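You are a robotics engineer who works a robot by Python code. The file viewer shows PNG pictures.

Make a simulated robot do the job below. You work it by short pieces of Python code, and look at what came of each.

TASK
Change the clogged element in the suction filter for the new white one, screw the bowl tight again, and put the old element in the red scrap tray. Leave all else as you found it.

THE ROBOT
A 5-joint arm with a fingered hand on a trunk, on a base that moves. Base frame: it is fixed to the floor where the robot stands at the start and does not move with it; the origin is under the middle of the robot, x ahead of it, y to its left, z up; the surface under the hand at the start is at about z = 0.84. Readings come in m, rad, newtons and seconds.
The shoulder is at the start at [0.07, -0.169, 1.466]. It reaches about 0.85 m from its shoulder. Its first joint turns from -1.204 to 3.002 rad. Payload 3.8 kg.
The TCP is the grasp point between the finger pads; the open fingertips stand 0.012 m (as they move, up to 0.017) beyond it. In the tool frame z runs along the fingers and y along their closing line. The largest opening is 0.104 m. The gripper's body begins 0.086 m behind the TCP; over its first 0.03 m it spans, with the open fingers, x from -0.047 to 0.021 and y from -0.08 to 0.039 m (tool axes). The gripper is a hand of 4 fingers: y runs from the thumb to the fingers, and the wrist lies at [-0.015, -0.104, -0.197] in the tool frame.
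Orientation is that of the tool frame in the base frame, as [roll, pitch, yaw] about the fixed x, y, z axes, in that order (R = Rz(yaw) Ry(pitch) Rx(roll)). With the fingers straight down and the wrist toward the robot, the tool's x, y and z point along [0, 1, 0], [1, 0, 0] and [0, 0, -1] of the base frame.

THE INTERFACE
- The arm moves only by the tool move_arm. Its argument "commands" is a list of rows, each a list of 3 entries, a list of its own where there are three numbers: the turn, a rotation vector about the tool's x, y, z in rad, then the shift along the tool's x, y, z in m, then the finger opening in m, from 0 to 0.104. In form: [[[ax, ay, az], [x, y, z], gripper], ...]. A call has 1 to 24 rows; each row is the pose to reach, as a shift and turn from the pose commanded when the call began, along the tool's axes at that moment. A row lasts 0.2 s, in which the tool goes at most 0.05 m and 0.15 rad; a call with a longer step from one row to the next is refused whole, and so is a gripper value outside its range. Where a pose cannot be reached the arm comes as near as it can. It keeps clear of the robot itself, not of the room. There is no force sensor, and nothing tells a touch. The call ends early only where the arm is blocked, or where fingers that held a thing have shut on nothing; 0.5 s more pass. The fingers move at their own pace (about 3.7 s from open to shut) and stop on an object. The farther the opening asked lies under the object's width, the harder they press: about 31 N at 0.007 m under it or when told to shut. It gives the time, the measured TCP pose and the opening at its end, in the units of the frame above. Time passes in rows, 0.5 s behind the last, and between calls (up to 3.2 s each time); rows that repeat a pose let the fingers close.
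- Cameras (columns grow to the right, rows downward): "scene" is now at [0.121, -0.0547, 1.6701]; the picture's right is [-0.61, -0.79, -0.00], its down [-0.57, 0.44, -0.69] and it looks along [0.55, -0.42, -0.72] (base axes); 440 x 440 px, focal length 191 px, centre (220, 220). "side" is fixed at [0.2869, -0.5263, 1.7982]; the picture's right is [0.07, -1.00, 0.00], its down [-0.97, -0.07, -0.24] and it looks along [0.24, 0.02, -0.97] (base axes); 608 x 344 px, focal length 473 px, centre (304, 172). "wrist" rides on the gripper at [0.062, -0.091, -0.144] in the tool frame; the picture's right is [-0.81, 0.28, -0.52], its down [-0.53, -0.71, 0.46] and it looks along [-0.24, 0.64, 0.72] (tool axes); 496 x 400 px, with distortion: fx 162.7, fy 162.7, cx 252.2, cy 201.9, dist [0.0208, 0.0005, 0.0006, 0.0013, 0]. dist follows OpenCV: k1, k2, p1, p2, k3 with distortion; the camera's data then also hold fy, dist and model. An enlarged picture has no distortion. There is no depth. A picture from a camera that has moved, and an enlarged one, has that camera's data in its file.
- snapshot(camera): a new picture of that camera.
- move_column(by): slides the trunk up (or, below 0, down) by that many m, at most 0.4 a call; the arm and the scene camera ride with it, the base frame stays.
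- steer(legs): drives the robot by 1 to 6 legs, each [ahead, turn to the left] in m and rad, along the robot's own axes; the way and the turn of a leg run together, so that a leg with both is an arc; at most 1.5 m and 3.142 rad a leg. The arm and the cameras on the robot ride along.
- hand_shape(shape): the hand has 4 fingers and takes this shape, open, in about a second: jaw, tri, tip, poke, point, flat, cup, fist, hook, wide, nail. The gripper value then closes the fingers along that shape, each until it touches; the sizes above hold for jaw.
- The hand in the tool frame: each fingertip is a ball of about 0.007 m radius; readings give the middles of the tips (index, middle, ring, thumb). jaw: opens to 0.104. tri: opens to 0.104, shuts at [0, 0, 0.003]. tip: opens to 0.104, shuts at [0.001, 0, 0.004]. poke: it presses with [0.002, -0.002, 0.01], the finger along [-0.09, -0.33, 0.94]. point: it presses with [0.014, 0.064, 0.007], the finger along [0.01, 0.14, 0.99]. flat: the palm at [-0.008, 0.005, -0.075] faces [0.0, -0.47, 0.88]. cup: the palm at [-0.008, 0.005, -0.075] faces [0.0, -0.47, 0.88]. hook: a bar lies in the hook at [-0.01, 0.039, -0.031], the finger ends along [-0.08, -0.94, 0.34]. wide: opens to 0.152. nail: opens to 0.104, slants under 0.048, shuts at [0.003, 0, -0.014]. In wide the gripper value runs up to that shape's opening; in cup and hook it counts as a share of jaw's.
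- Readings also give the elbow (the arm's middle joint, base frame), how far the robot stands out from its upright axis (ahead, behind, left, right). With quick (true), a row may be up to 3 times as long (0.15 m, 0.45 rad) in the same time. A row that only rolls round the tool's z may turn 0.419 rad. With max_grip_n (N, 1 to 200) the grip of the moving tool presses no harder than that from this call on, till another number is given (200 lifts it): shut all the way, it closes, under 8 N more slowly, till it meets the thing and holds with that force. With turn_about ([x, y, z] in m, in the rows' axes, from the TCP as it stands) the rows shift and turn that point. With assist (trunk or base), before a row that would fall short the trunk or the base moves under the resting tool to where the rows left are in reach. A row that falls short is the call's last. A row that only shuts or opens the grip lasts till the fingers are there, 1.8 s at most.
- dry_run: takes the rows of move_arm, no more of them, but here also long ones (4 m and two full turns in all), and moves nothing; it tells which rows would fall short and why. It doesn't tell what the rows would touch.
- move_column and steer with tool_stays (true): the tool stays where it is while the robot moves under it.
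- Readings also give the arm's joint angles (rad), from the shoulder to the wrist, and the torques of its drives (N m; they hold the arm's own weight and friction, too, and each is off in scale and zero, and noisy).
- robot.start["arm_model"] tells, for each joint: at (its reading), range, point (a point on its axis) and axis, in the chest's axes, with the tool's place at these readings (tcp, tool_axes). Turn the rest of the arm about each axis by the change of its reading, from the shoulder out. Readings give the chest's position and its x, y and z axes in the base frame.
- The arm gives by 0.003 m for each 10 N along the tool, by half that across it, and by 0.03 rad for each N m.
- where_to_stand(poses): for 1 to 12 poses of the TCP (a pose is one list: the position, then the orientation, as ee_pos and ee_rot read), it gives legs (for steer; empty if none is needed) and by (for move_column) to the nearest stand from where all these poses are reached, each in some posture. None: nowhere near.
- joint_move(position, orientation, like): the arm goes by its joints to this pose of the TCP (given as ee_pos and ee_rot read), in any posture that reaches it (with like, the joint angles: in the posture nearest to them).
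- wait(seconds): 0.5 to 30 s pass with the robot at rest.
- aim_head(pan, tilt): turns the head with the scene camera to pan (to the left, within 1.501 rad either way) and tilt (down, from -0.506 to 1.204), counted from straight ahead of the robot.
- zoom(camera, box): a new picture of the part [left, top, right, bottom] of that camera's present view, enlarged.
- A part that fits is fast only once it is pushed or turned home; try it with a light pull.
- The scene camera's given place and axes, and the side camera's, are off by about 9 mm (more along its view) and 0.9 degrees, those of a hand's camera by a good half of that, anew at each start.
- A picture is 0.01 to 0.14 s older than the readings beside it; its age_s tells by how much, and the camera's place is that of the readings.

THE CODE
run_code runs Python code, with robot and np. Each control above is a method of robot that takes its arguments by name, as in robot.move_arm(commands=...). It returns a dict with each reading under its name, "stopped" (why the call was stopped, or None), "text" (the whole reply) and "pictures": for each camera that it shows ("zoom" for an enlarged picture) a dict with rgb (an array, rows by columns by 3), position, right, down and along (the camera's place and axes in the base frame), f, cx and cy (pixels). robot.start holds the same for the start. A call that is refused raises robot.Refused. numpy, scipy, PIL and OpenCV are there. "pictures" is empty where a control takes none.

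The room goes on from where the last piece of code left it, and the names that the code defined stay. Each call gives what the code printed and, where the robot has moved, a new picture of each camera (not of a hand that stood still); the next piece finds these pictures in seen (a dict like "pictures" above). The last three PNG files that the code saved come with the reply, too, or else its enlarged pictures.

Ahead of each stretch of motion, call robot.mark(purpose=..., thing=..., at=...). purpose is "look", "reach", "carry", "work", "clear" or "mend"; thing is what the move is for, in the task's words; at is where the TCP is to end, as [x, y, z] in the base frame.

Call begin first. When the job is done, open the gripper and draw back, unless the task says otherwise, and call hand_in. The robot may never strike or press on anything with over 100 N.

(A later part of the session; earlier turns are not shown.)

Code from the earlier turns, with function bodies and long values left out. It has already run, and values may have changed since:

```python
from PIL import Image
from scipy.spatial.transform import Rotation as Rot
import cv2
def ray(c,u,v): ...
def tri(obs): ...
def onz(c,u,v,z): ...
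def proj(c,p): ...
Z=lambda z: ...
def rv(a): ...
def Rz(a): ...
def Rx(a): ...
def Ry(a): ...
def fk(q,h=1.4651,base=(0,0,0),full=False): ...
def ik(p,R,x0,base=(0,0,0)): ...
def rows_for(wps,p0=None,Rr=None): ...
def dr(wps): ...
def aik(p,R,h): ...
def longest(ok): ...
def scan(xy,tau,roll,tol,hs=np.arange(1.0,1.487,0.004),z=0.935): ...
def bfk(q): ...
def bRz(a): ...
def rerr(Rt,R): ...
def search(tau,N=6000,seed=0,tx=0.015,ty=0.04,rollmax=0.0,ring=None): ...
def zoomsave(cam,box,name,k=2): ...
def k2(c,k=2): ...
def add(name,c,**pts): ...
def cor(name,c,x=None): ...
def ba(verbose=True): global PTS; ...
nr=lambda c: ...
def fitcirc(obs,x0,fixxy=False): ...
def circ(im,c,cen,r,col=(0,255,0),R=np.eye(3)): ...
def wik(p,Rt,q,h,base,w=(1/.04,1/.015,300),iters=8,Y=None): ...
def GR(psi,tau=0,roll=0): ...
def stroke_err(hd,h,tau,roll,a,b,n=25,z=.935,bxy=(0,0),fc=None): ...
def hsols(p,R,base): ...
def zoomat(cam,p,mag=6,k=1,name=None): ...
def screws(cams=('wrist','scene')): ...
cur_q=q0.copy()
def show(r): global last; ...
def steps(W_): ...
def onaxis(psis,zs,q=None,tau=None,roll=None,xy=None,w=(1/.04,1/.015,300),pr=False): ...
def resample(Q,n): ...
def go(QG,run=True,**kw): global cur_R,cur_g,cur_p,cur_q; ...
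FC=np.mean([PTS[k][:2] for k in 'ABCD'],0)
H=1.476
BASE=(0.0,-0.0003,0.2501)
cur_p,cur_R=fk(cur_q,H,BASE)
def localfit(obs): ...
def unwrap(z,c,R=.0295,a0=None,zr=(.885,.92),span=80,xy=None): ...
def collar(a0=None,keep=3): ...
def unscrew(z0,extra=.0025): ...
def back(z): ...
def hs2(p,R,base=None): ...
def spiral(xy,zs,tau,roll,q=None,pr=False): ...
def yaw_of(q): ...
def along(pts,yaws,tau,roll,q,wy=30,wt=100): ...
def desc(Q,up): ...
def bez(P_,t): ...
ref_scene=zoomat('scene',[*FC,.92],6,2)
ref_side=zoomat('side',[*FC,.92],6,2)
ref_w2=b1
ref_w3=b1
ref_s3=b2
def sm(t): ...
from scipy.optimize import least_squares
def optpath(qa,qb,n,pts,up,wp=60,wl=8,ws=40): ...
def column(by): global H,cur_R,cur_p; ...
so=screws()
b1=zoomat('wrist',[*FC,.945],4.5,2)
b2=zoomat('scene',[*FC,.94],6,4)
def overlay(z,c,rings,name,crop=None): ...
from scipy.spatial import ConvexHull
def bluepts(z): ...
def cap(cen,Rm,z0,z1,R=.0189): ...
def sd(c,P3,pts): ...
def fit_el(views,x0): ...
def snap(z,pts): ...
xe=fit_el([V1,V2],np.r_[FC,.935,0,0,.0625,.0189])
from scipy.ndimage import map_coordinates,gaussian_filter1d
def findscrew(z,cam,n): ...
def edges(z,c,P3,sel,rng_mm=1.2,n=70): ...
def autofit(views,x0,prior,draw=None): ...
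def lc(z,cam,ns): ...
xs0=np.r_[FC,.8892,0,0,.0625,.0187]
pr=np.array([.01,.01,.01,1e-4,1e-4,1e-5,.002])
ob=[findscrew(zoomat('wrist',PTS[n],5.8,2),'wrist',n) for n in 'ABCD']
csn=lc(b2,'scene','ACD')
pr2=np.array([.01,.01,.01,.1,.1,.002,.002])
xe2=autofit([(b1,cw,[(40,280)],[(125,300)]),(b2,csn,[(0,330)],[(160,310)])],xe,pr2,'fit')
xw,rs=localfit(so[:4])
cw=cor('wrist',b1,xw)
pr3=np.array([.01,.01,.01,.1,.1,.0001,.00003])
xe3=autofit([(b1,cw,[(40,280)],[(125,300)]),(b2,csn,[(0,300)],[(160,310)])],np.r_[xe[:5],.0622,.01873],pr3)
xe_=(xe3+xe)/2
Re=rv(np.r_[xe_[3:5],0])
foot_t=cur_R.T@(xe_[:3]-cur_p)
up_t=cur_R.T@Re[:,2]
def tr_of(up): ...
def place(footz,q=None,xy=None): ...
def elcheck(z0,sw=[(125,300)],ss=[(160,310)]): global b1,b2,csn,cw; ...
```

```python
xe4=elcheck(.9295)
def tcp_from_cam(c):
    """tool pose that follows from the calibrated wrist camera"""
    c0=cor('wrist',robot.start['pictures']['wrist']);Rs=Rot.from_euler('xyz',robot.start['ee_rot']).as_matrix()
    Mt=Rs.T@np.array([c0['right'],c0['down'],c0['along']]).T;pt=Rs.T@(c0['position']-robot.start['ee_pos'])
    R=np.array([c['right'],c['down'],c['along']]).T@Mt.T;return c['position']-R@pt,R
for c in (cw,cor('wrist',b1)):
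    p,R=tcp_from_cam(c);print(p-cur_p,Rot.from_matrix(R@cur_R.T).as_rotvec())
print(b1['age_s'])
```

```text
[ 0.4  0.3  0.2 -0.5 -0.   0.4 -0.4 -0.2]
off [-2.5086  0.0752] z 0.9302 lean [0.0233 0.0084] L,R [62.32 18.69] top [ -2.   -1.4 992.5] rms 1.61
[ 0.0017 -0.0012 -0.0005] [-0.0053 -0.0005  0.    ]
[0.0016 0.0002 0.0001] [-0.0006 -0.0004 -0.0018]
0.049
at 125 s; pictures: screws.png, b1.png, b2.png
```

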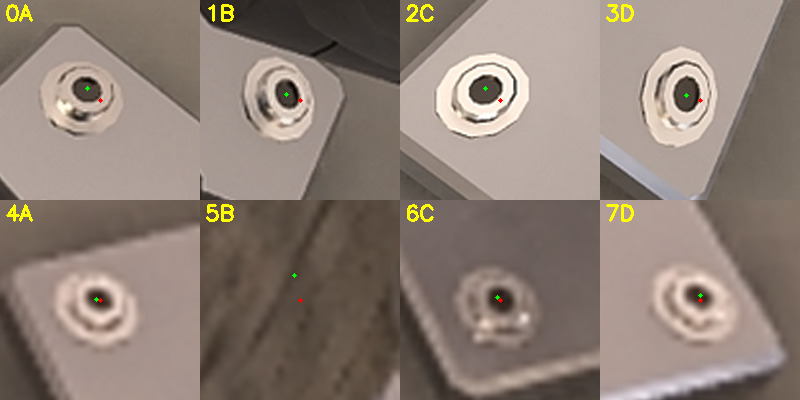

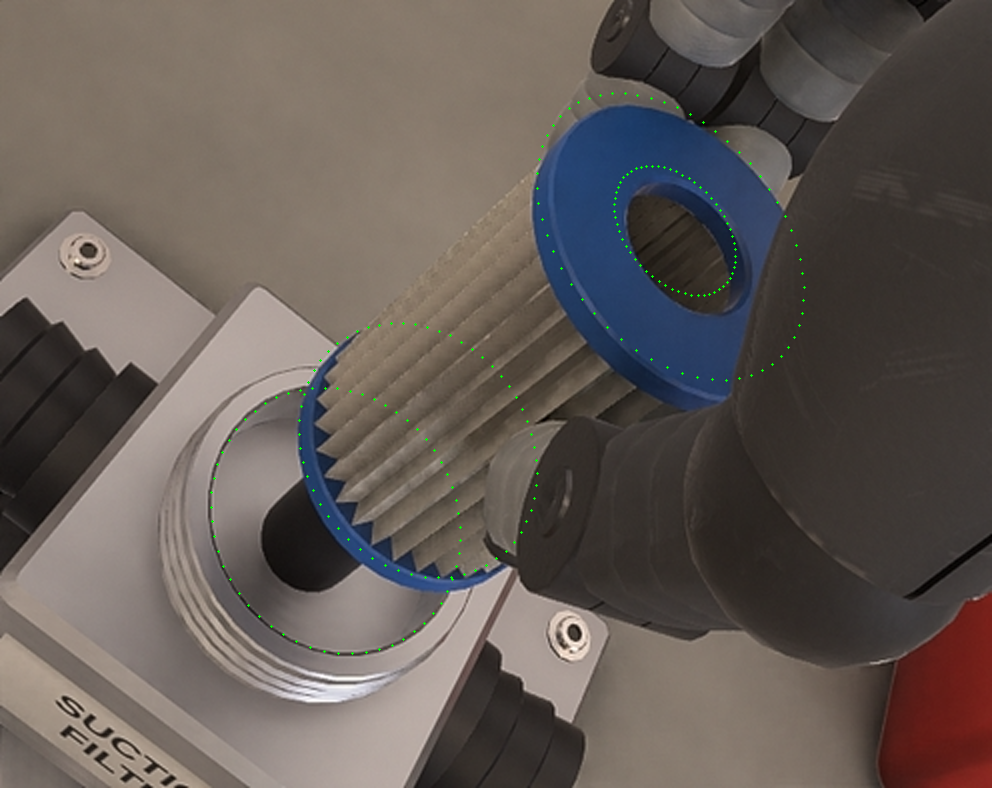

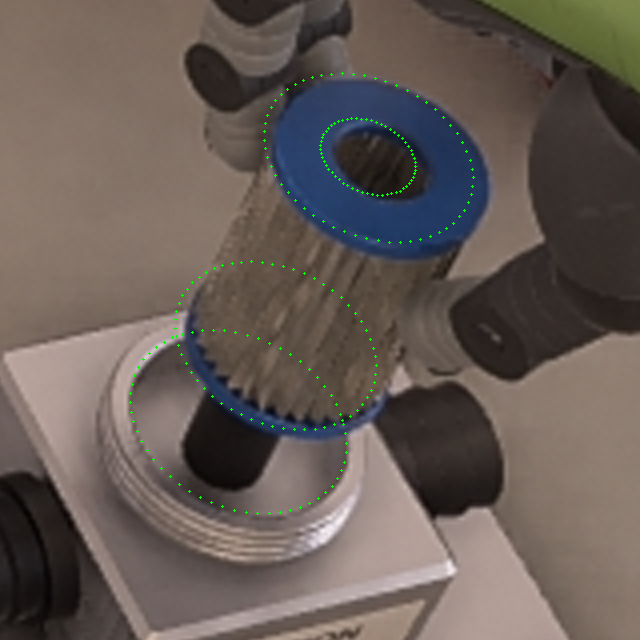

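```python
foot_t=np.array([-.0002,-.0041,.045]);up_t=np.array([.007,.134,-.991]);up_t/=np.linalg.norm(up_t)
r=go([(q,.024) for q in place([.9285,.9268,.925,.9225,.919,.914,.908])])
xe5=elcheck(.908)
```

```text
7 rows [0.006 0.076] every row is in reach
t 127.2 stop None p [0.4404, -0.513, 0.9534] dp [ 0.0018 -0.0005  0.0003] drot [ 0.0023 -0.0037 -0.0014] w 0.0315
  dq [ 0.0043  0.0002 -0.0019 -0.001   0.0002] tq [ 0.64 12.34  0.69  0.18  0.04] chest [0.0009, 0.0001, 1.4774] tips [[0.0086, 0.0224, 0.0033], [-0.0082, 0.0223, 0.0027], [-0.0251, -0.0039, -0.0663], [-0.0005, -0.0225, 0.0017]]
  !! ["joints allow a turn about the tool's z of: [0.349, 0.0]"]
[ 0.1  0.  12.7  6.2 -0.   0.3 -0.1 -2.4]
off [0.165  0.8276] z 0.9084 lean [ 0.0113 -0.0005] L,R [62.47 18.77] top [  0.1   0.1 970.8] rms 1.36
at 127 s; pictures: scene, wrist, side, screws.png, b1.png, b2.png
```

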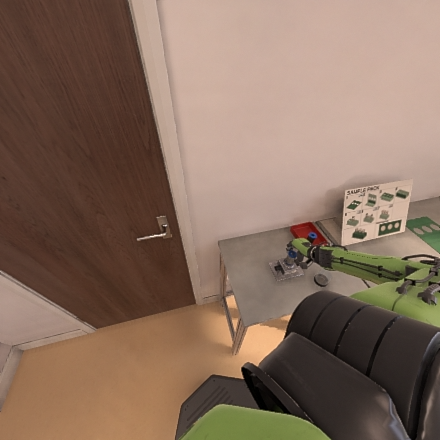

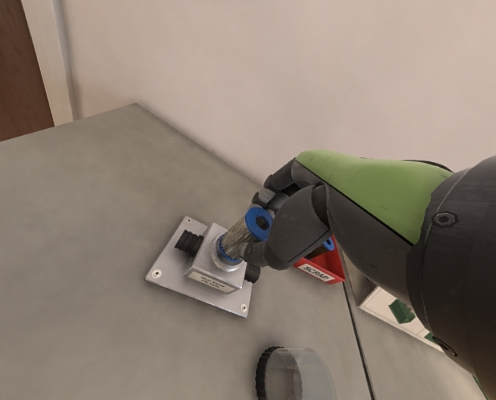

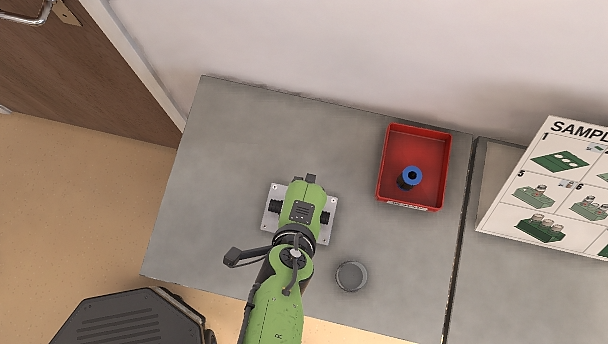

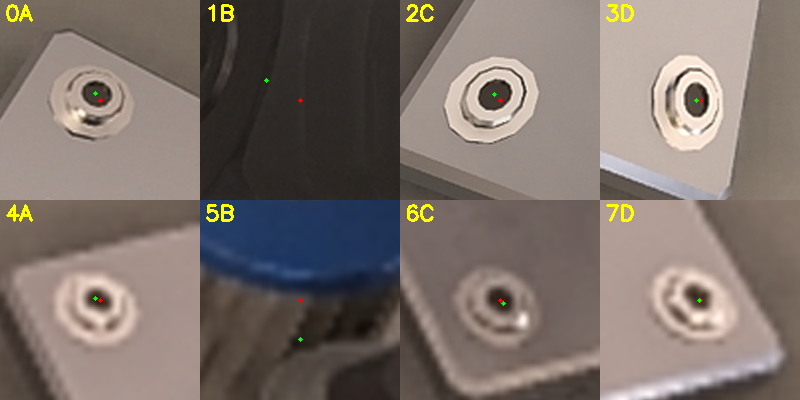

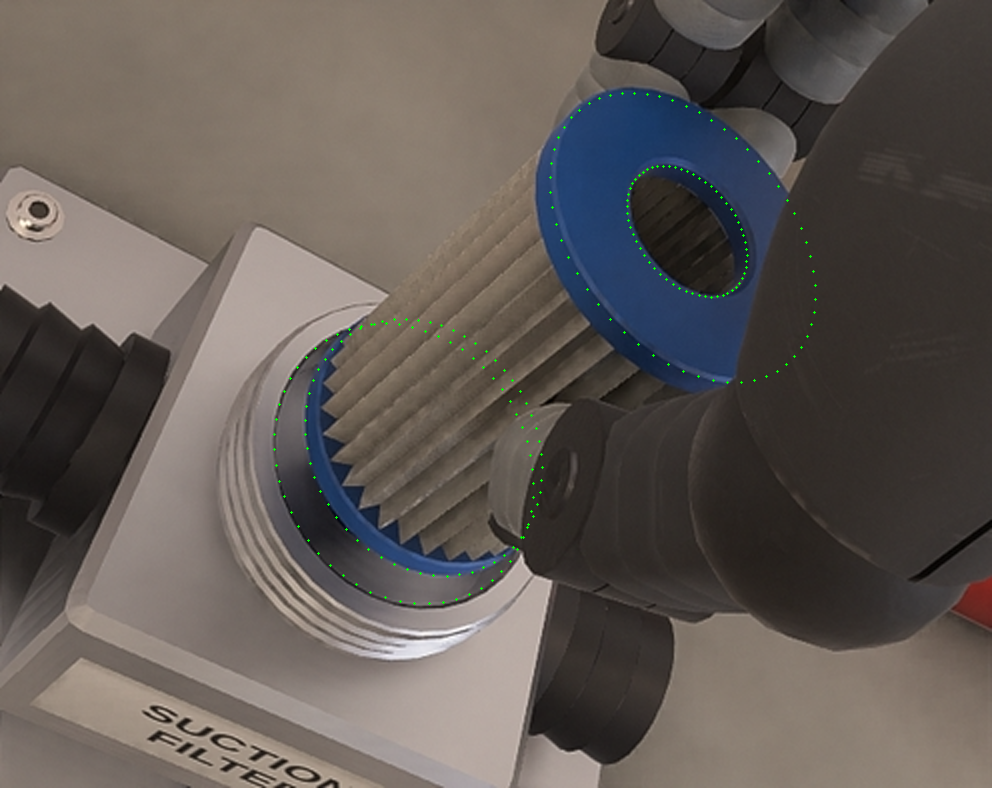

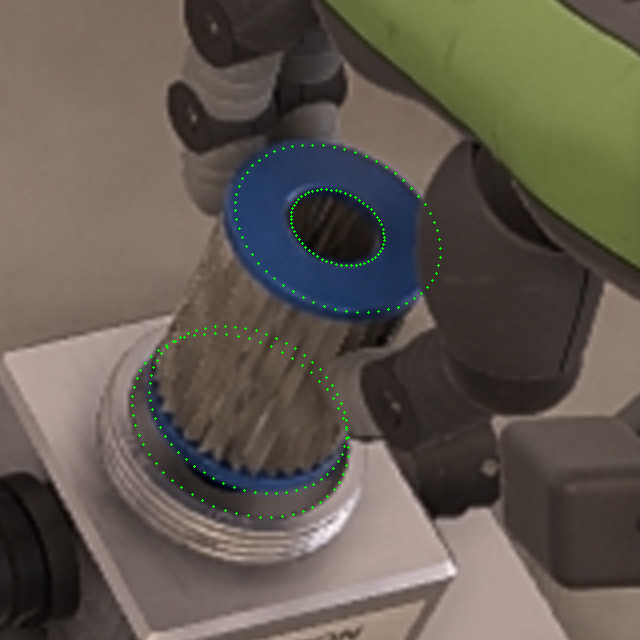

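```python
Qd=place([.903,.898,.894,.891,.888,.885]);desc(Qd,up_t)
robot.mark(purpose='work',thing='new white element (press home)',at=fk(Qd[-1],H,BASE)[0].tolist())
r=go([(q,.024) for q in Qd])
xe6=elcheck(.8893,[],[])
```

```text
[ 0.4386 -0.5124  0.9481] yaw -0.27 lean 0.000 [-0.66  1.07  1.32 -0.16  1.43]
[ 0.4387 -0.5123  0.9431] yaw -0.34 lean 0.000 [-0.64  1.05  1.33 -0.23  1.45]
[ 0.4387 -0.5121  0.9391] yaw -0.40 lean 0.001 [-0.62  1.03  1.34 -0.28  1.46]
[ 0.4387 -0.5121  0.9361] yaw -0.44 lean 0.001 [-0.6   1.01  1.34 -0.32  1.46]
[ 0.4387 -0.512   0.9331] yaw -0.47 lean 0.001 [-0.58  0.99  1.34 -0.35  1.47]
[ 0.4388 -0.512   0.9301] yaw -0.49 lean 0.001 [-0.57  0.98  1.34 -0.38  1.47]
6 rows [0.005 0.07 ] every row is in reach
t 128.8 stop None p [0.4396, -0.5113, 0.9342] dp [0.0008 0.0007 0.0041] drot [ 0.0005 -0.0033  0.002 ] w 0.0319
  dq [-0.0059  0.0121  0.005   0.0028  0.0113] tq [-2.01  9.32  1.63  0.09  0.  ] chest [-0.0001, 0.0014, 1.4768] tips [[0.0083, 0.0219, 0.0033], [-0.009, 0.022, 0.0029], [-0.0251, -0.0039, -0.0663], [-0.0009, -0.0234, 0.0022]]
  !! ["joints allow a turn about the tool's z of: [0.349, 0.0]"]
[ 0.3  0.4 14.1 -4.2 -0.2 -0.  -0.1 -0.2]
off [ 0.2954 -0.5079] z 0.8907 lean [-0.0215 -0.0076] L,R [62.2  18.81] top [ -0.2   0.8 952.9] rms 0.58
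at 129 s; pictures: scene, wrist, side, screws.png, b1.png, b2.png
```

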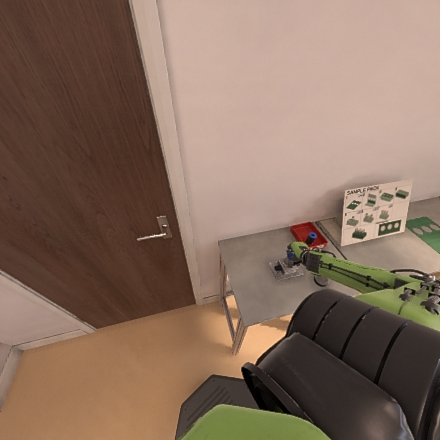

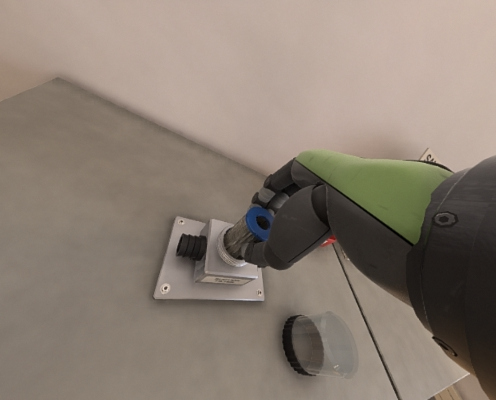

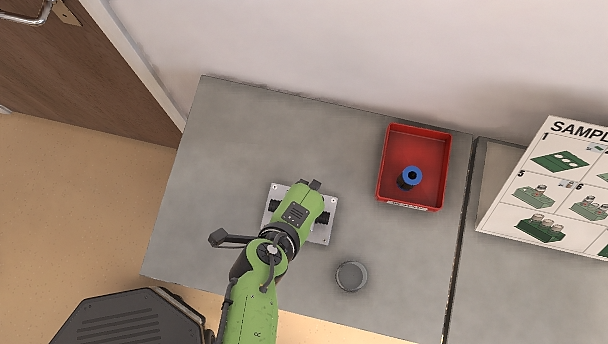

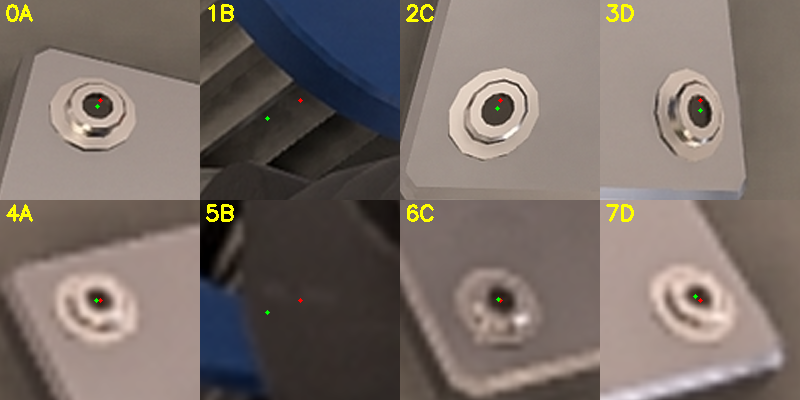

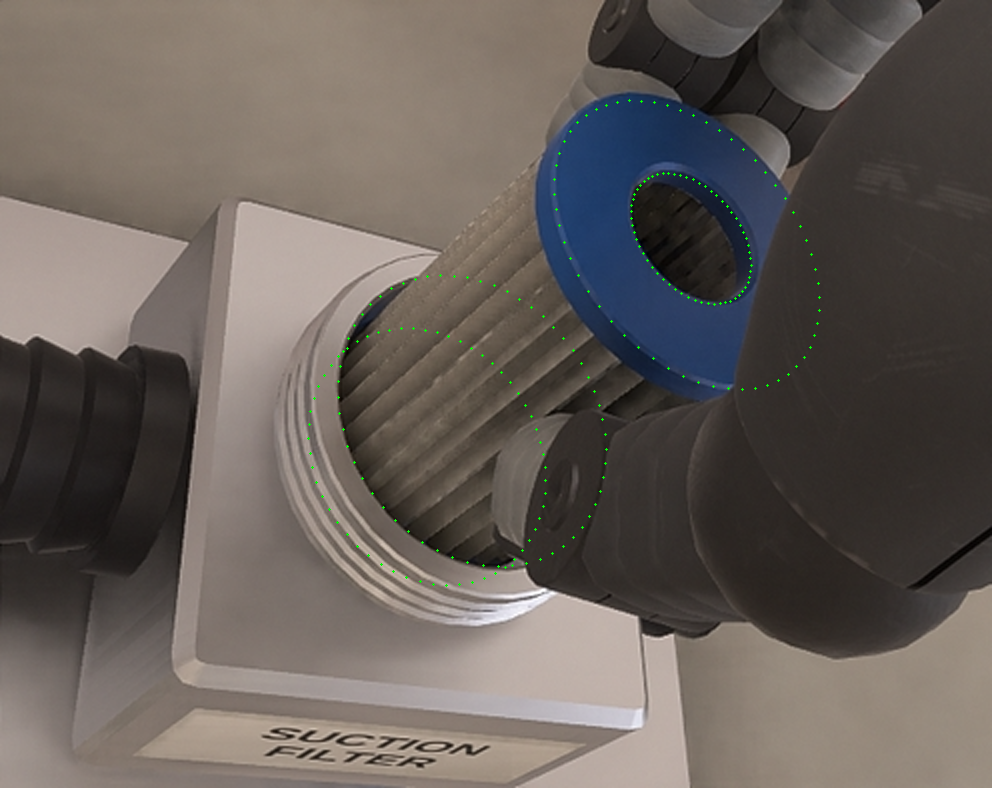

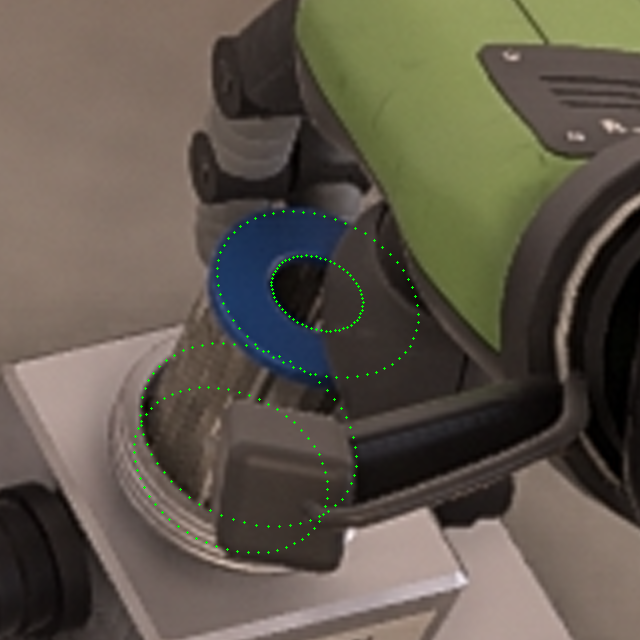

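```python
Qd=place([.8825,.880]);desc(Qd,up_t)
r=go([(q,.024) for q in Qd])
xe7=elcheck(.8893,[],[])
```

```text
[ 0.4388 -0.5119  0.9276] yaw -0.51 lean 0.000 [-0.56  0.97  1.34 -0.39  1.46]
[ 0.4388 -0.5119  0.9251] yaw -0.53 lean 0.000 [-0.54  0.96  1.33 -0.4   1.46]
2 rows [0.002 0.018] every row is in reach
t 129.5 stop None p [0.4396, -0.5115, 0.9325] dp [0.0008 0.0004 0.0074] drot [ 0.0003 -0.0094  0.0022] w 0.0314
  dq [-0.0121  0.0189  0.012  -0.0009  0.0216] tq [-1.69  5.75  0.37  0.12 -0.04] chest [-0.0023, 0.0026, 1.4764] tips [[0.009, 0.0221, 0.0043], [-0.0083, 0.0226, 0.0029], [-0.0251, -0.0039, -0.0663], [-0.0016, -0.0211, 0.0021]]
  !! ["joints allow a turn about the tool's z of: [0.349, 0.0]"]
[ 0.1  0.3 12.8 10.6 -0.2 -0.   0.1 -0.3]
off [-1.6014 -0.4364] z 0.8919 lean [-0.0336  0.0156] L,R [62.2  18.87] top [ -0.6   1.6 954. ] rms 0.68
at 130 s; pictures: scene, wrist, side, screws.png, b1.png, b2.png
```

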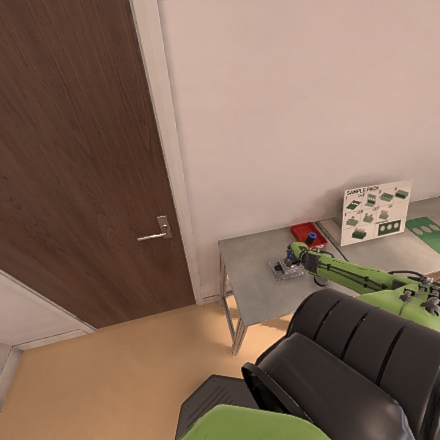

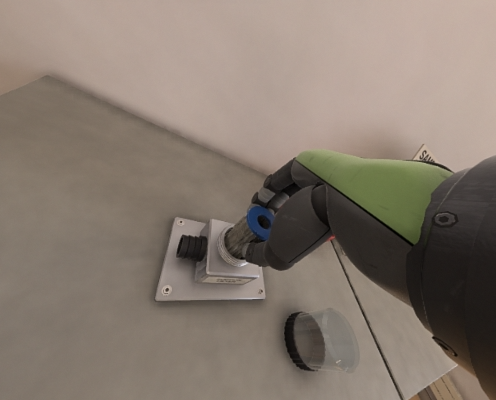

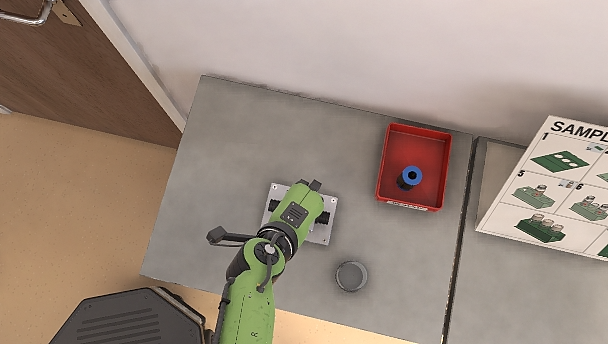

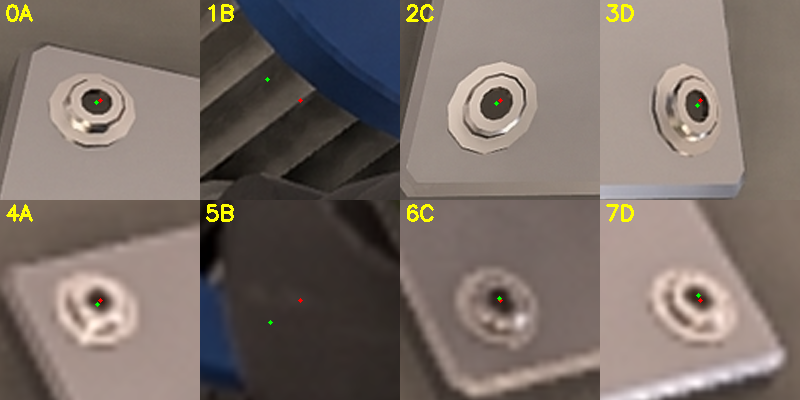

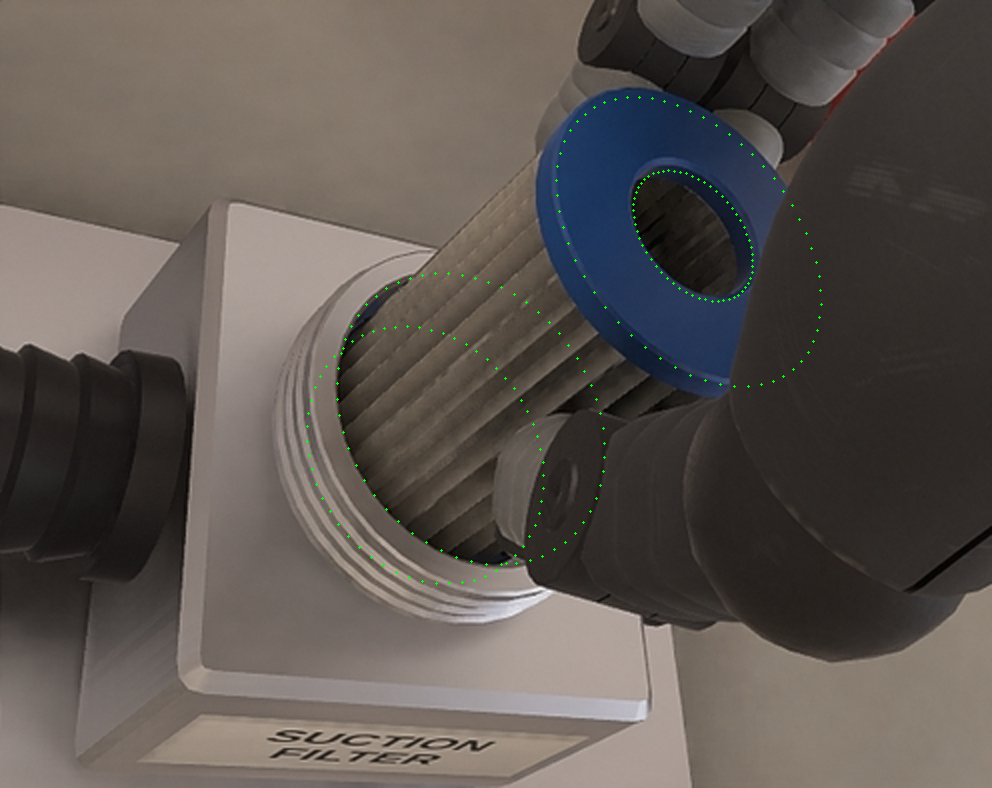

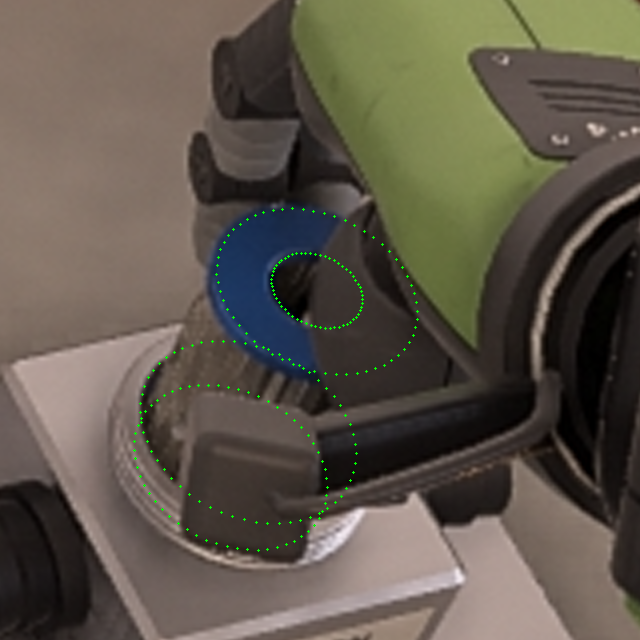

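```python
Qd=place([.885,.889,.892])
robot.mark(purpose='work',thing='new white element (light pull)',at=fk(Qd[-1],H,BASE)[0].tolist())
r=go([(q,.024) for q in Qd])
xe8=elcheck(.8893,[],[])
```

```text
3 rows [0.005 0.023] every row is in reach
t 130.6 stop None p [0.4397, -0.5127, 0.937] dp [ 0.0009 -0.0007 -0.0001] drot [ 0.0025  0.0004 -0.0007] w 0.0301
  dq [-0.0015  0.0023 -0.0012  0.0013  0.0042] tq [ 0.89 12.46  1.07  0.17  0.04] chest [-0.0014, -0.001, 1.4766] tips [[0.0087, 0.0237, 0.0042], [-0.0087, 0.0237, 0.0024], [-0.0251, -0.0039, -0.0663], [-0.0022, -0.0223, 0.0028]]
  !! ["joints allow a turn about the tool's z of: [0.175, 0.0]"]
[ 0.6  0.5 -7.6 -9.2 -0.3  0.1  0.1 -0.4]
off [ 0.9386 -0.5953] z 0.8931 lean [-0.02   -0.0159] L,R [62.2  18.74] top [ -0.    0.6 955.3] rms 0.57
at 131 s; pictures: scene, wrist, side, screws.png, b1.png, b2.png
```

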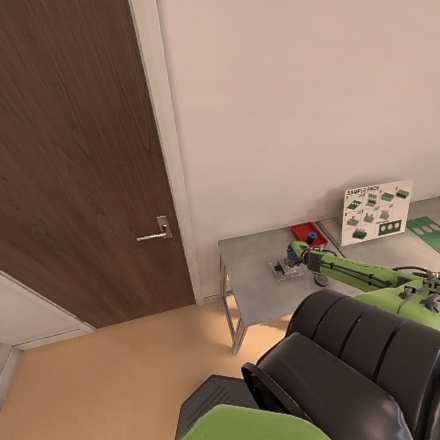

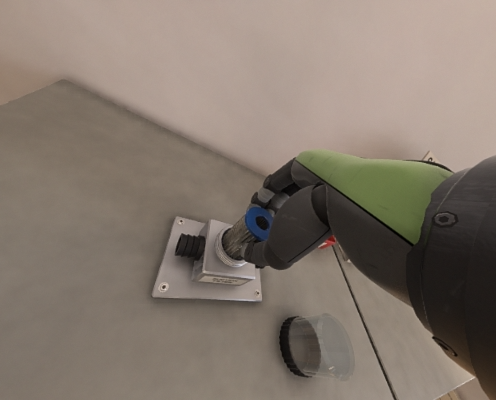

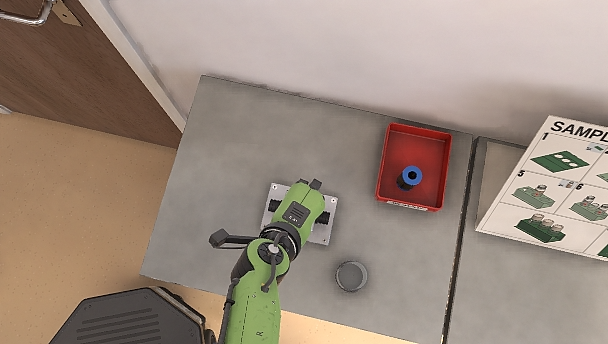

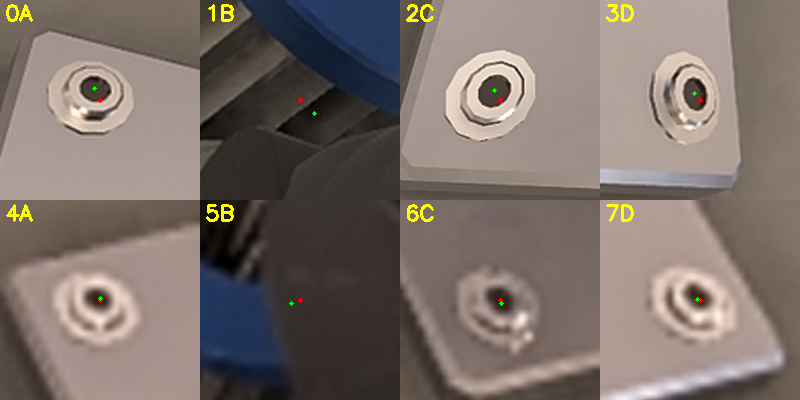

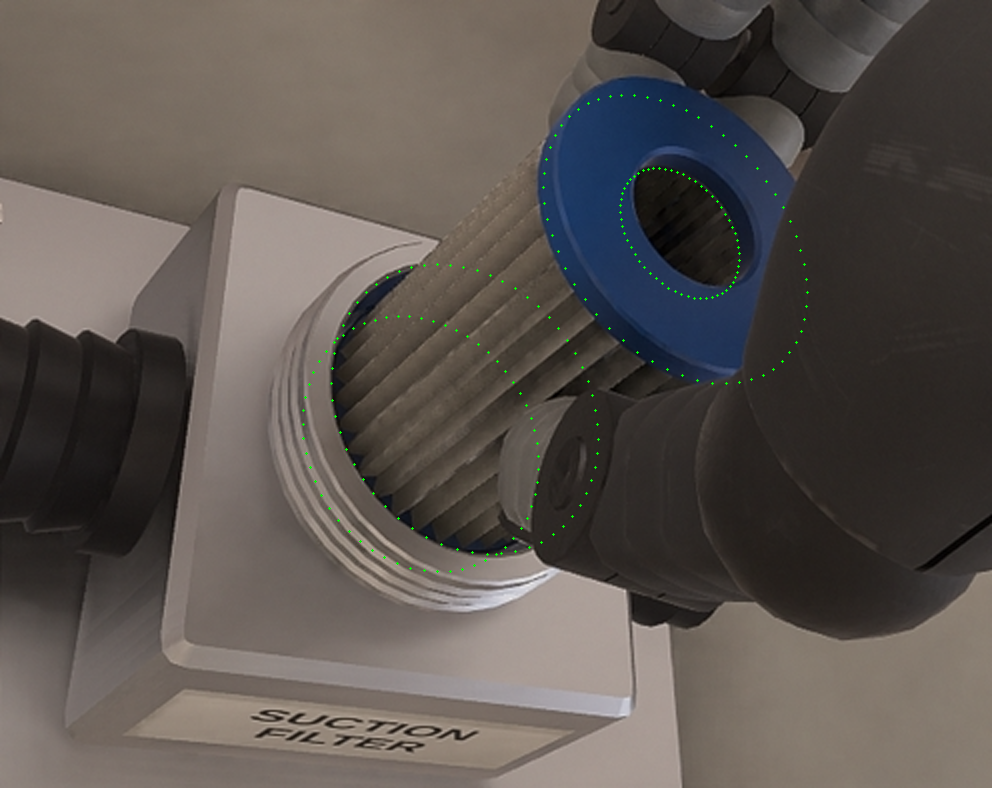

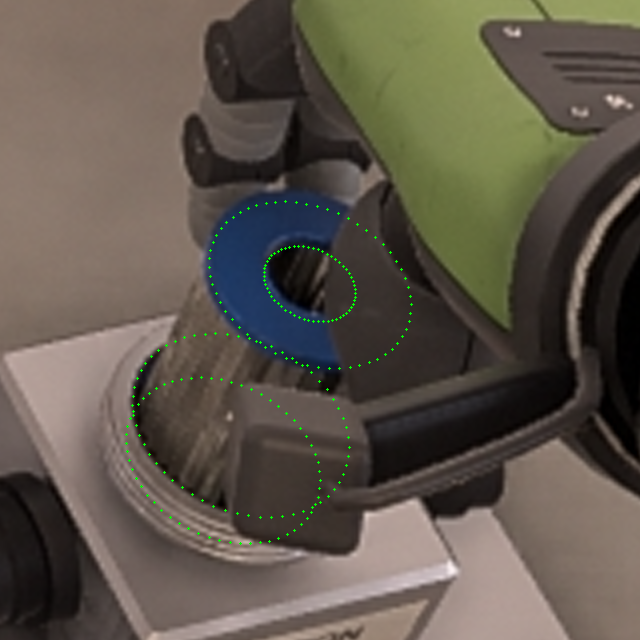

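```python
import os,glob
fs=sorted(glob.glob('*_zoom.png'),key=lambda s:int(s.split('_')[0]));print(len(fs),fs[-3:])
im=Image.open(fs[-2]);print(im.info,im.size)
```

```text
0 []
Traceback (most recent call last):
  File "code58", line 4, in <module>
    im=Image.open(fs[-2]);print(im.info,im.size)
                  ~~^^^^
IndexError: list index out of range
at 131 s; pictures: none, as the robot has not moved
```

```python
fs=sorted(os.listdir('.'));print(os.getcwd(),len(fs),fs[:40],fs[-40:])
```

```text
/workdir/runs/start0 31 ['.link', '.mark', '.new', '.shown', 'b1.png', 'b2.png', 'b3.png', 'big0.png', 'big1.png', 'big2.png', 'col.png', 'd1.png', 'd2.png', 'd3.png', 'e1.png', 'e2.png', 'e3.png', 'empty.png', 'f1.png', 'f2.png', 'fit0.png', 'fit1.png', 'g1.png', 'h1.png', 'h2.png', 'h3.png', 'now.json', 'pics', 'printed.txt', 'screws.png', 'unwrap.png'] ['.link', '.mark', '.new', '.shown', 'b1.png', 'b2.png', 'b3.png', 'big0.png', 'big1.png', 'big2.png', 'col.png', 'd1.png', 'd2.png', 'd3.png', 'e1.png', 'e2.png', 'e3.png', 'empty.png', 'f1.png', 'f2.png', 'fit0.png', 'fit1.png', 'g1.png', 'h1.png', 'h2.png', 'h3.png', 'now.json', 'pics', 'printed.txt', 'screws.png', 'unwrap.png']
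at 131 s; pictures: none, as the robot has not moved
```

```python
fs=sorted(glob.glob('pics/*.png'));print(len(fs),fs[-30:])
im=Image.open(fs[-5]);print(im.info,im.size)
```

```text
472 ['pics/469_wrist.png', 'pics/470_zoom.png', 'pics/471_scene.png', 'pics/472_zoom.png', 'pics/473_scene.png', 'pics/473_side.png', 'pics/473_wrist.png', 'pics/476_wrist.png', 'pics/477_zoom.png', 'pics/478_wrist.png', 'pics/479_zoom.png', 'pics/480_wrist.png', 'pics/481_zoom.png', 'pics/482_wrist.png', 'pics/483_zoom.png', 'pics/484_scene.png', 'pics/485_zoom.png', 'pics/486_scene.png', 'pics/487_zoom.png', 'pics/488_scene.png', 'pics/489_zoom.png', 'pics/490_scene.png', 'pics/491_zoom.png', 'pics/492_wrist.png', 'pics/493_zoom.png', 'pics/494_scene.png', 'pics/495_zoom.png', 'pics/496_scene.png', 'pics/496_side.png', 'pics/496_wrist.png']
{} (440, 440)
at 131 s; pictures: none, as the robot has not moved
```

```python
def lastzooms():
    out=[]
    for f in sorted(glob.glob('pics/*_side.png'))[-4:]:
        n=int(f[5:8]);out.append((f'pics/{n-3:03d}_zoom.png',f'pics/{n:03d}_wrist.png'))
    return out
L=lastzooms();print(L)
ims=[np.array(Image.open(a).convert('RGB')) for a,b in L]
# align on the ball of the thumb, which rides with the camera
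tm=cv2.resize(ims[0],None,fx=4,fy=4,interpolation=cv2.INTER_CUBIC)[200:480,1560:1940];out=[]
for im in ims:
    b=cv2.resize(im,None,fx=4,fy=4,interpolation=cv2.INTER_CUBIC);m=cv2.matchTemplate(b,tm,cv2.TM_CCOEFF_NORMED);_,v,_,(x,y)=cv2.minMaxLoc(m);dx,dy=x-1560,y-200;print(v,dx,dy)
    c=b[420+dy:1180+dy,580+dx:1380+dx].astype(float);c=np.clip((c-30)*2,0,255).astype('u1').copy()
    for k in range(0,800,100): c[::6,k]=(0,255,0)
    for k in range(0,760,100): c[k,::6]=(0,255,0)
    out.append(c)
Image.fromarray(np.vstack([np.hstack(out[:2]),np.hstack(out[2:])])).save('cmp.png')
```

```text
[('pics/424_zoom.png', 'pics/427_wrist.png'), ('pics/447_zoom.png', 'pics/450_wrist.png'), ('pics/470_zoom.png', 'pics/473_wrist.png'), ('pics/493_zoom.png', 'pics/496_wrist.png')]
1.0 0 0
0.8917065262794495 -12 13
0.8157364130020142 -26 4
0.9473690986633301 15 -23
at 131 s; pictures: cmp.png
```

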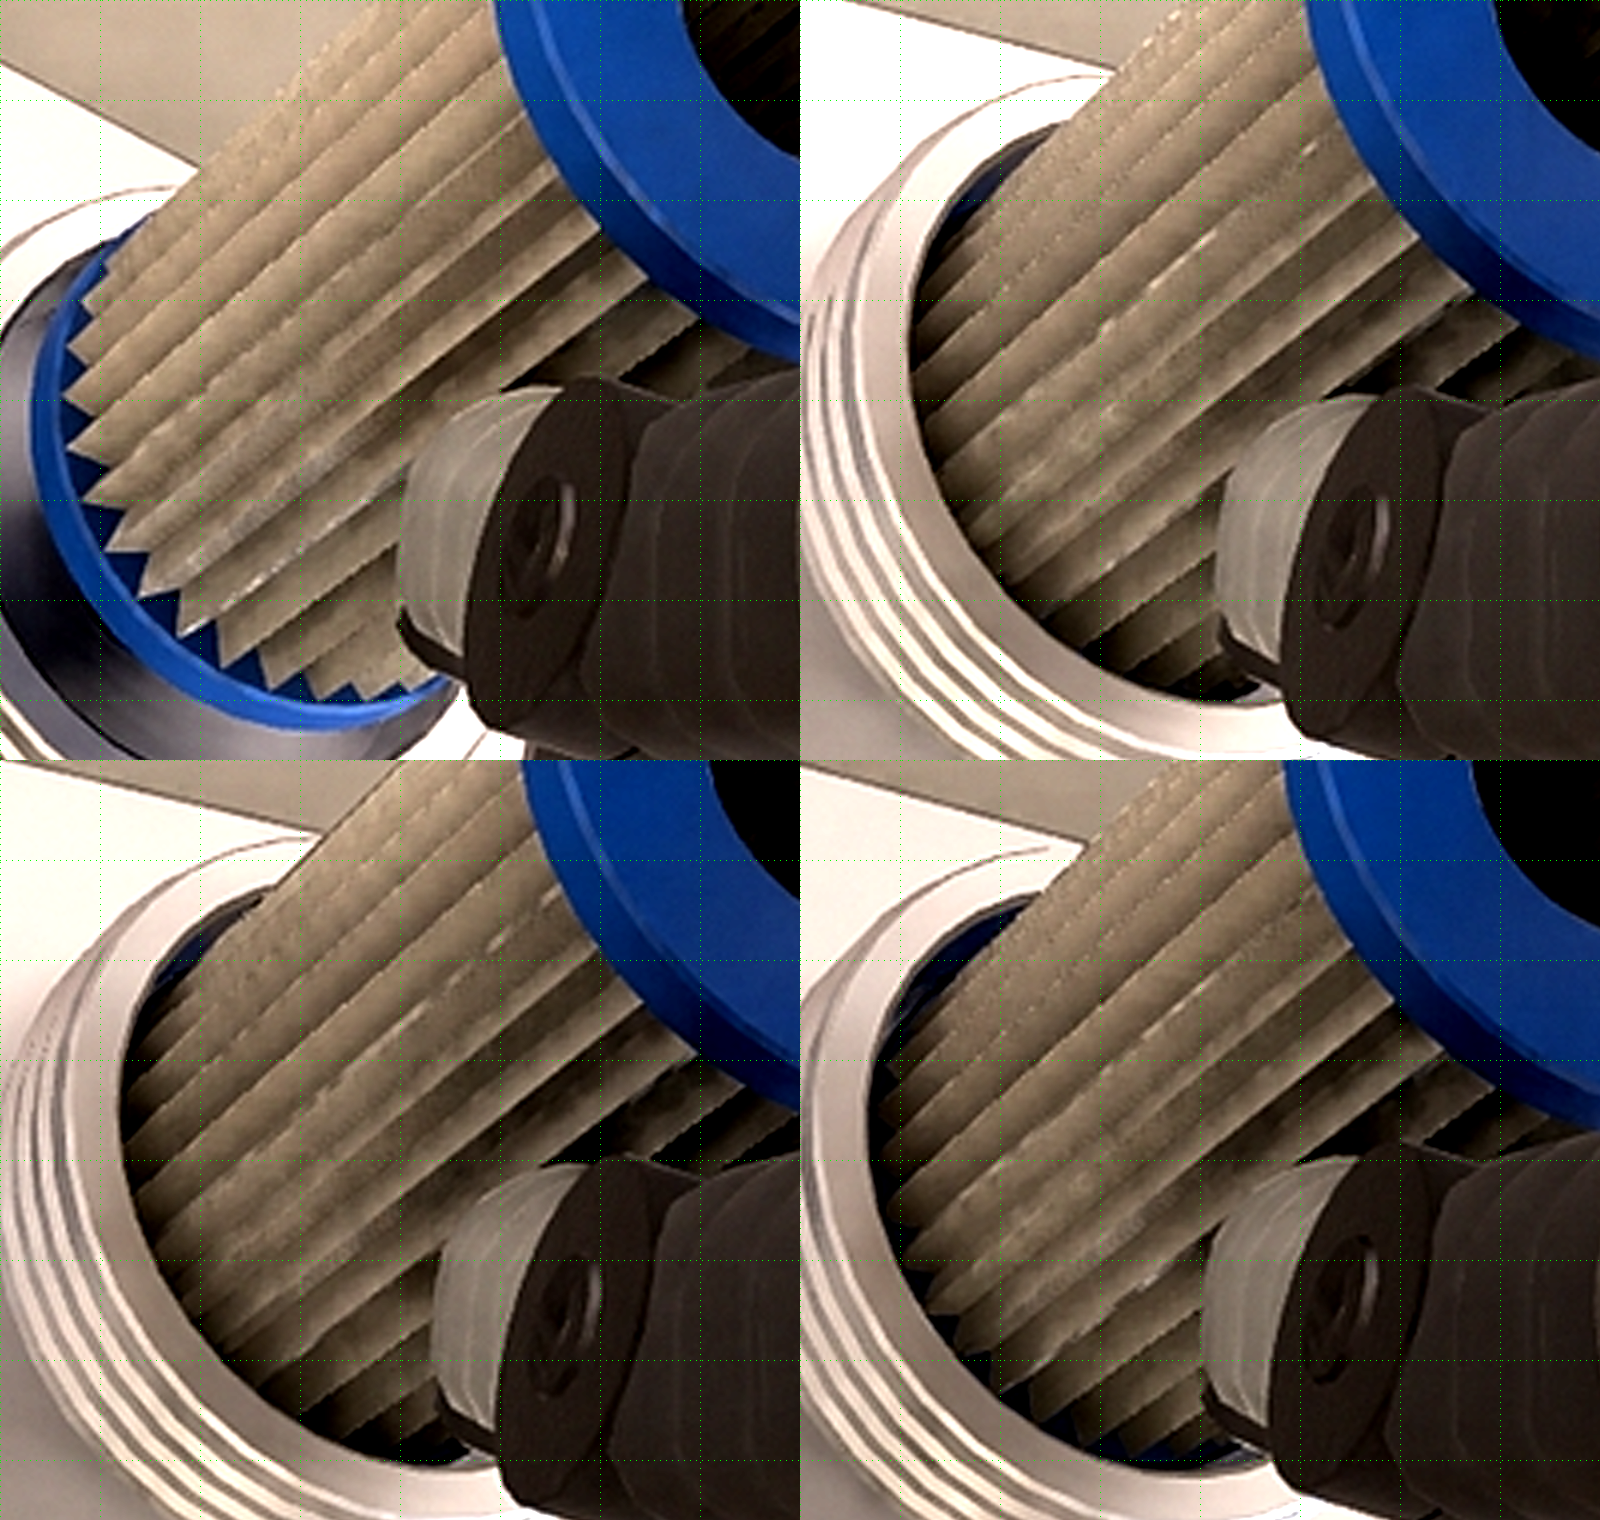

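```python
foot_t=np.array([-.0002,-.0043,.0447])
Qd=place([.897,.905,.914,.922,.9275,.9255,.923,.919,.913,.906,.900,.895,.892,.8905])
robot.mark(purpose='work',thing='new white element (lift clear, press home)',at=(fk(Qd[-1],H,BASE)[0]-[0,0,.002]).tolist())
r=go([(q,.024) for q in Qd])
xe9=elcheck(.8893,[],[])
```

```text
14 rows [0.009 0.14 ] every row is in reach
t 133.8 stop None p [0.4389, -0.5125, 0.9349] dp [-0.0003 -0.0006 -0.0005] drot [0.0001 0.     0.0022] w 0.0312
  dq [ 0.0029 -0.0015 -0.0067  0.0065 -0.0037] tq [ 1.09 11.92  1.36 -0.16 -0.06] chest [-0.0012, -0.0006, 1.4767] tips [[0.0077, 0.0229, 0.0039], [-0.0087, 0.0237, 0.0024], [-0.0251, -0.0039, -0.0663], [-0.002, -0.0232, 0.0018]]
  !! ["joints allow a turn about the tool's z of: [0.175, -0.175]"]
[  0.4   0.3  14.4 -10.6  -0.6   0.3   0.1  -0.9]
off [ 1.0567 -0.5132] z 0.8903 lean [-0.0026 -0.0217] L,R [62.2  18.76] top [ -0.3  -0.3 952.5] rms 0.72
at 134 s; pictures: scene, wrist, side, screws.png, b1.png, b2.png
```

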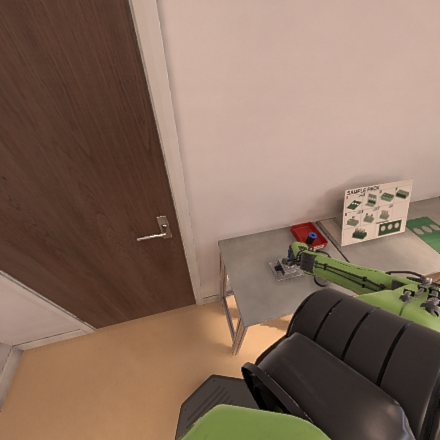

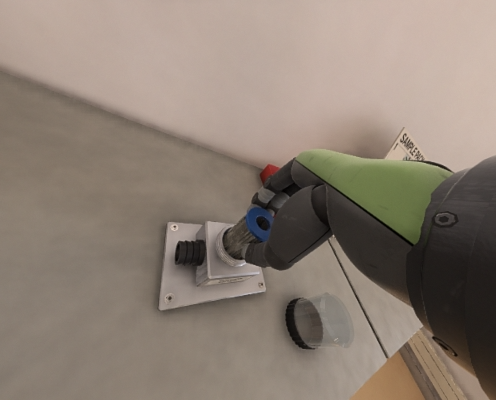

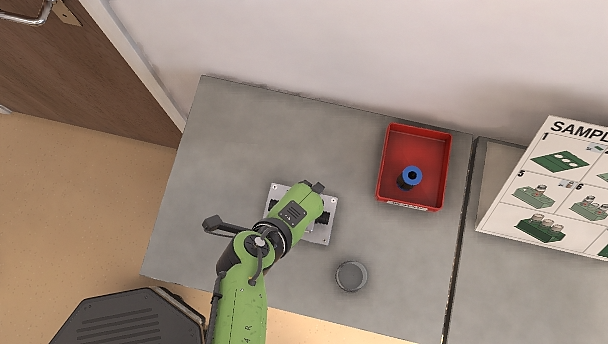

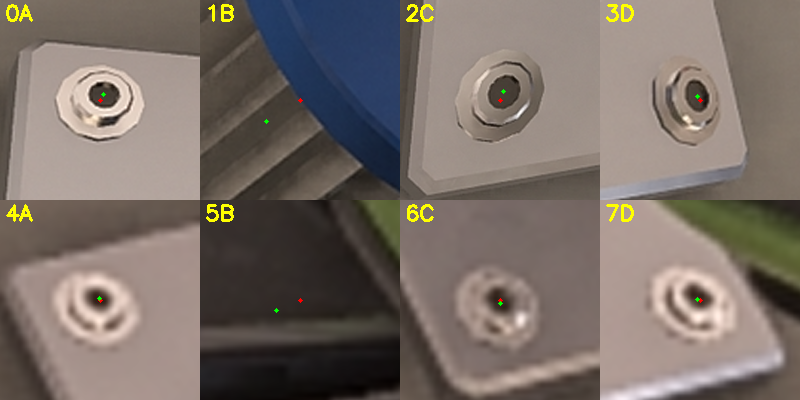

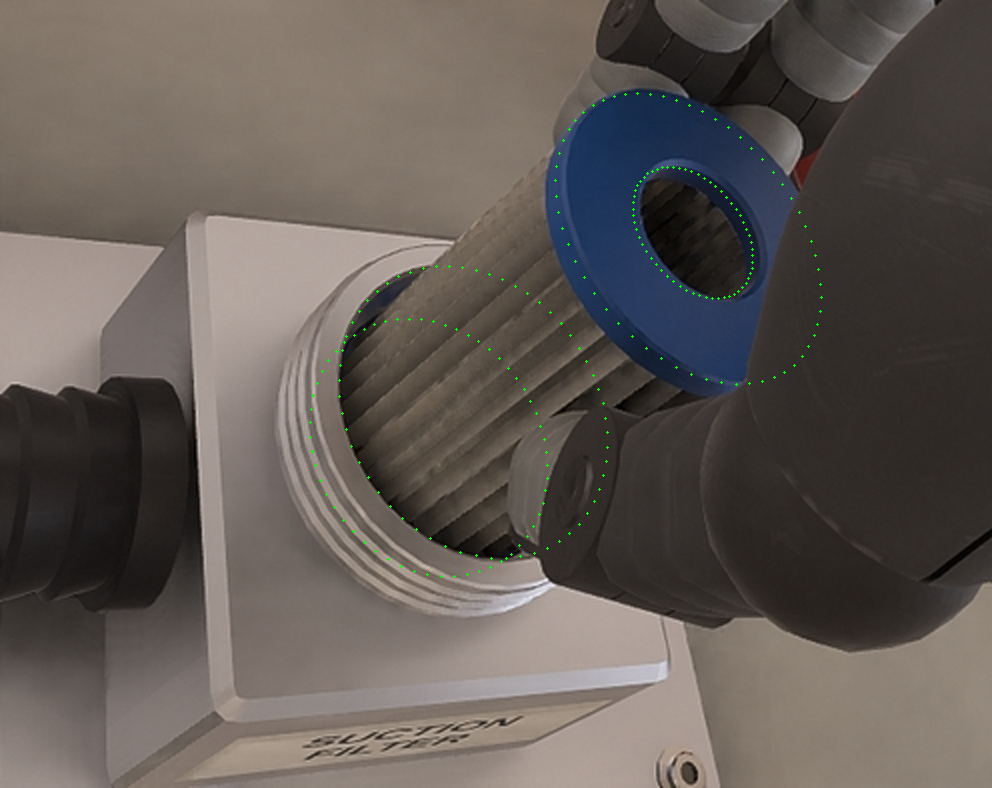

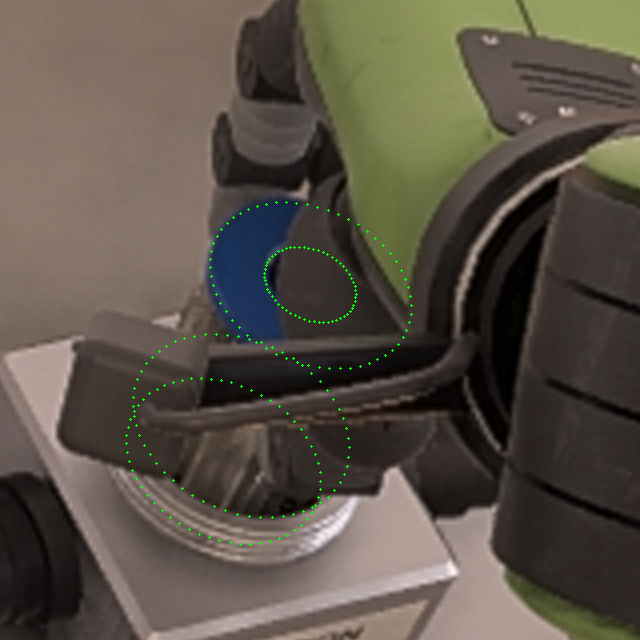

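```python
def top_on_axis():
    so=screws(('wrist',));xw,rs=localfit([o for o in so if o[2]!='B']);z=zoomat('wrist',[*FC,.92],4.5,2);c=cor('wrist',z,xw)
    autofit([(z,c,[(40,280)],[])],np.r_[FC,.8895,0,0,.0622,.01873],np.array([2e-5,2e-5,.01,1e-4,1e-4,1e-5,1e-4]));return z
top_on_axis()
r=column(-.012);top_on_axis()
r=column(.012);z=top_on_axis()
print('old');autofit([(ref_w2,lc(ref_w2,'wrist','A'),[(40,270)],[])],np.r_[FC,.8895,0,0,.0622,.01873],np.array([2e-5,2e-5,.01,1e-4,1e-4,1e-5,1e-4]))
Image.fromarray(z['rgb']).save('b1.png')
```

```text
off [-0.0371 -0.0145] z 0.8905 lean [ 0.     -0.0001] L,R [62.2 18.7] top [ -0.   -0.  952.7] rms 1.81
t 134.7 stop None p [0.4387, -0.5121, 0.9321] dp [-0.0005 -0.0002  0.0087] drot [-0.0052 -0.0035  0.0011] w 0.0325
  dq [-0.0181  0.0235  0.0173 -0.0095  0.0243] tq [-2.48  5.07  1.02  0.36 -0.23] chest [-0.0023, 0.0026, 1.4639] tips [[0.0095, 0.0235, 0.0038], [-0.0079, 0.0232, 0.0031], [-0.0251, -0.0039, -0.0663], [-0.0028, -0.0207, 0.0022]]
off [-0.0257 -0.0102] z 0.8902 lean [ 0. -0.] L,R [62.2  18.77] top [ -0.   -0.  952.4] rms 0.6
t 135.6 stop None p [0.4388, -0.5132, 0.9345] dp [-0.0004 -0.0013 -0.0009] drot [0.0001 0.     0.0002] w 0.0307
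  dq [ 0.0009 -0.0015 -0.0047  0.0045 -0.0007] tq [ 0.64 13.39  2.17  0.05  0.1 ] chest [-0.0002, 0.0004, 1.4755] tips [[0.0093, 0.0227, 0.0046], [-0.0087, 0.0228, 0.003], [-0.0251, -0.0039, -0.0663], [-0.0022, -0.0217, 0.0018]]
off [-0.0577 -0.0196] z 0.8923 lean [ 0.     -0.0001] L,R [62.2  18.66] top [ -0.1  -0.  954.5] rms 3.55
old
off [-0.0104 -0.0165] z 0.89 lean [ 0. -0.] L,R [62.2  18.19] top [ -0.   -0.  952.2] rms 1.66
at 136 s; pictures: scene, wrist, side, screws.png, b1.png
```

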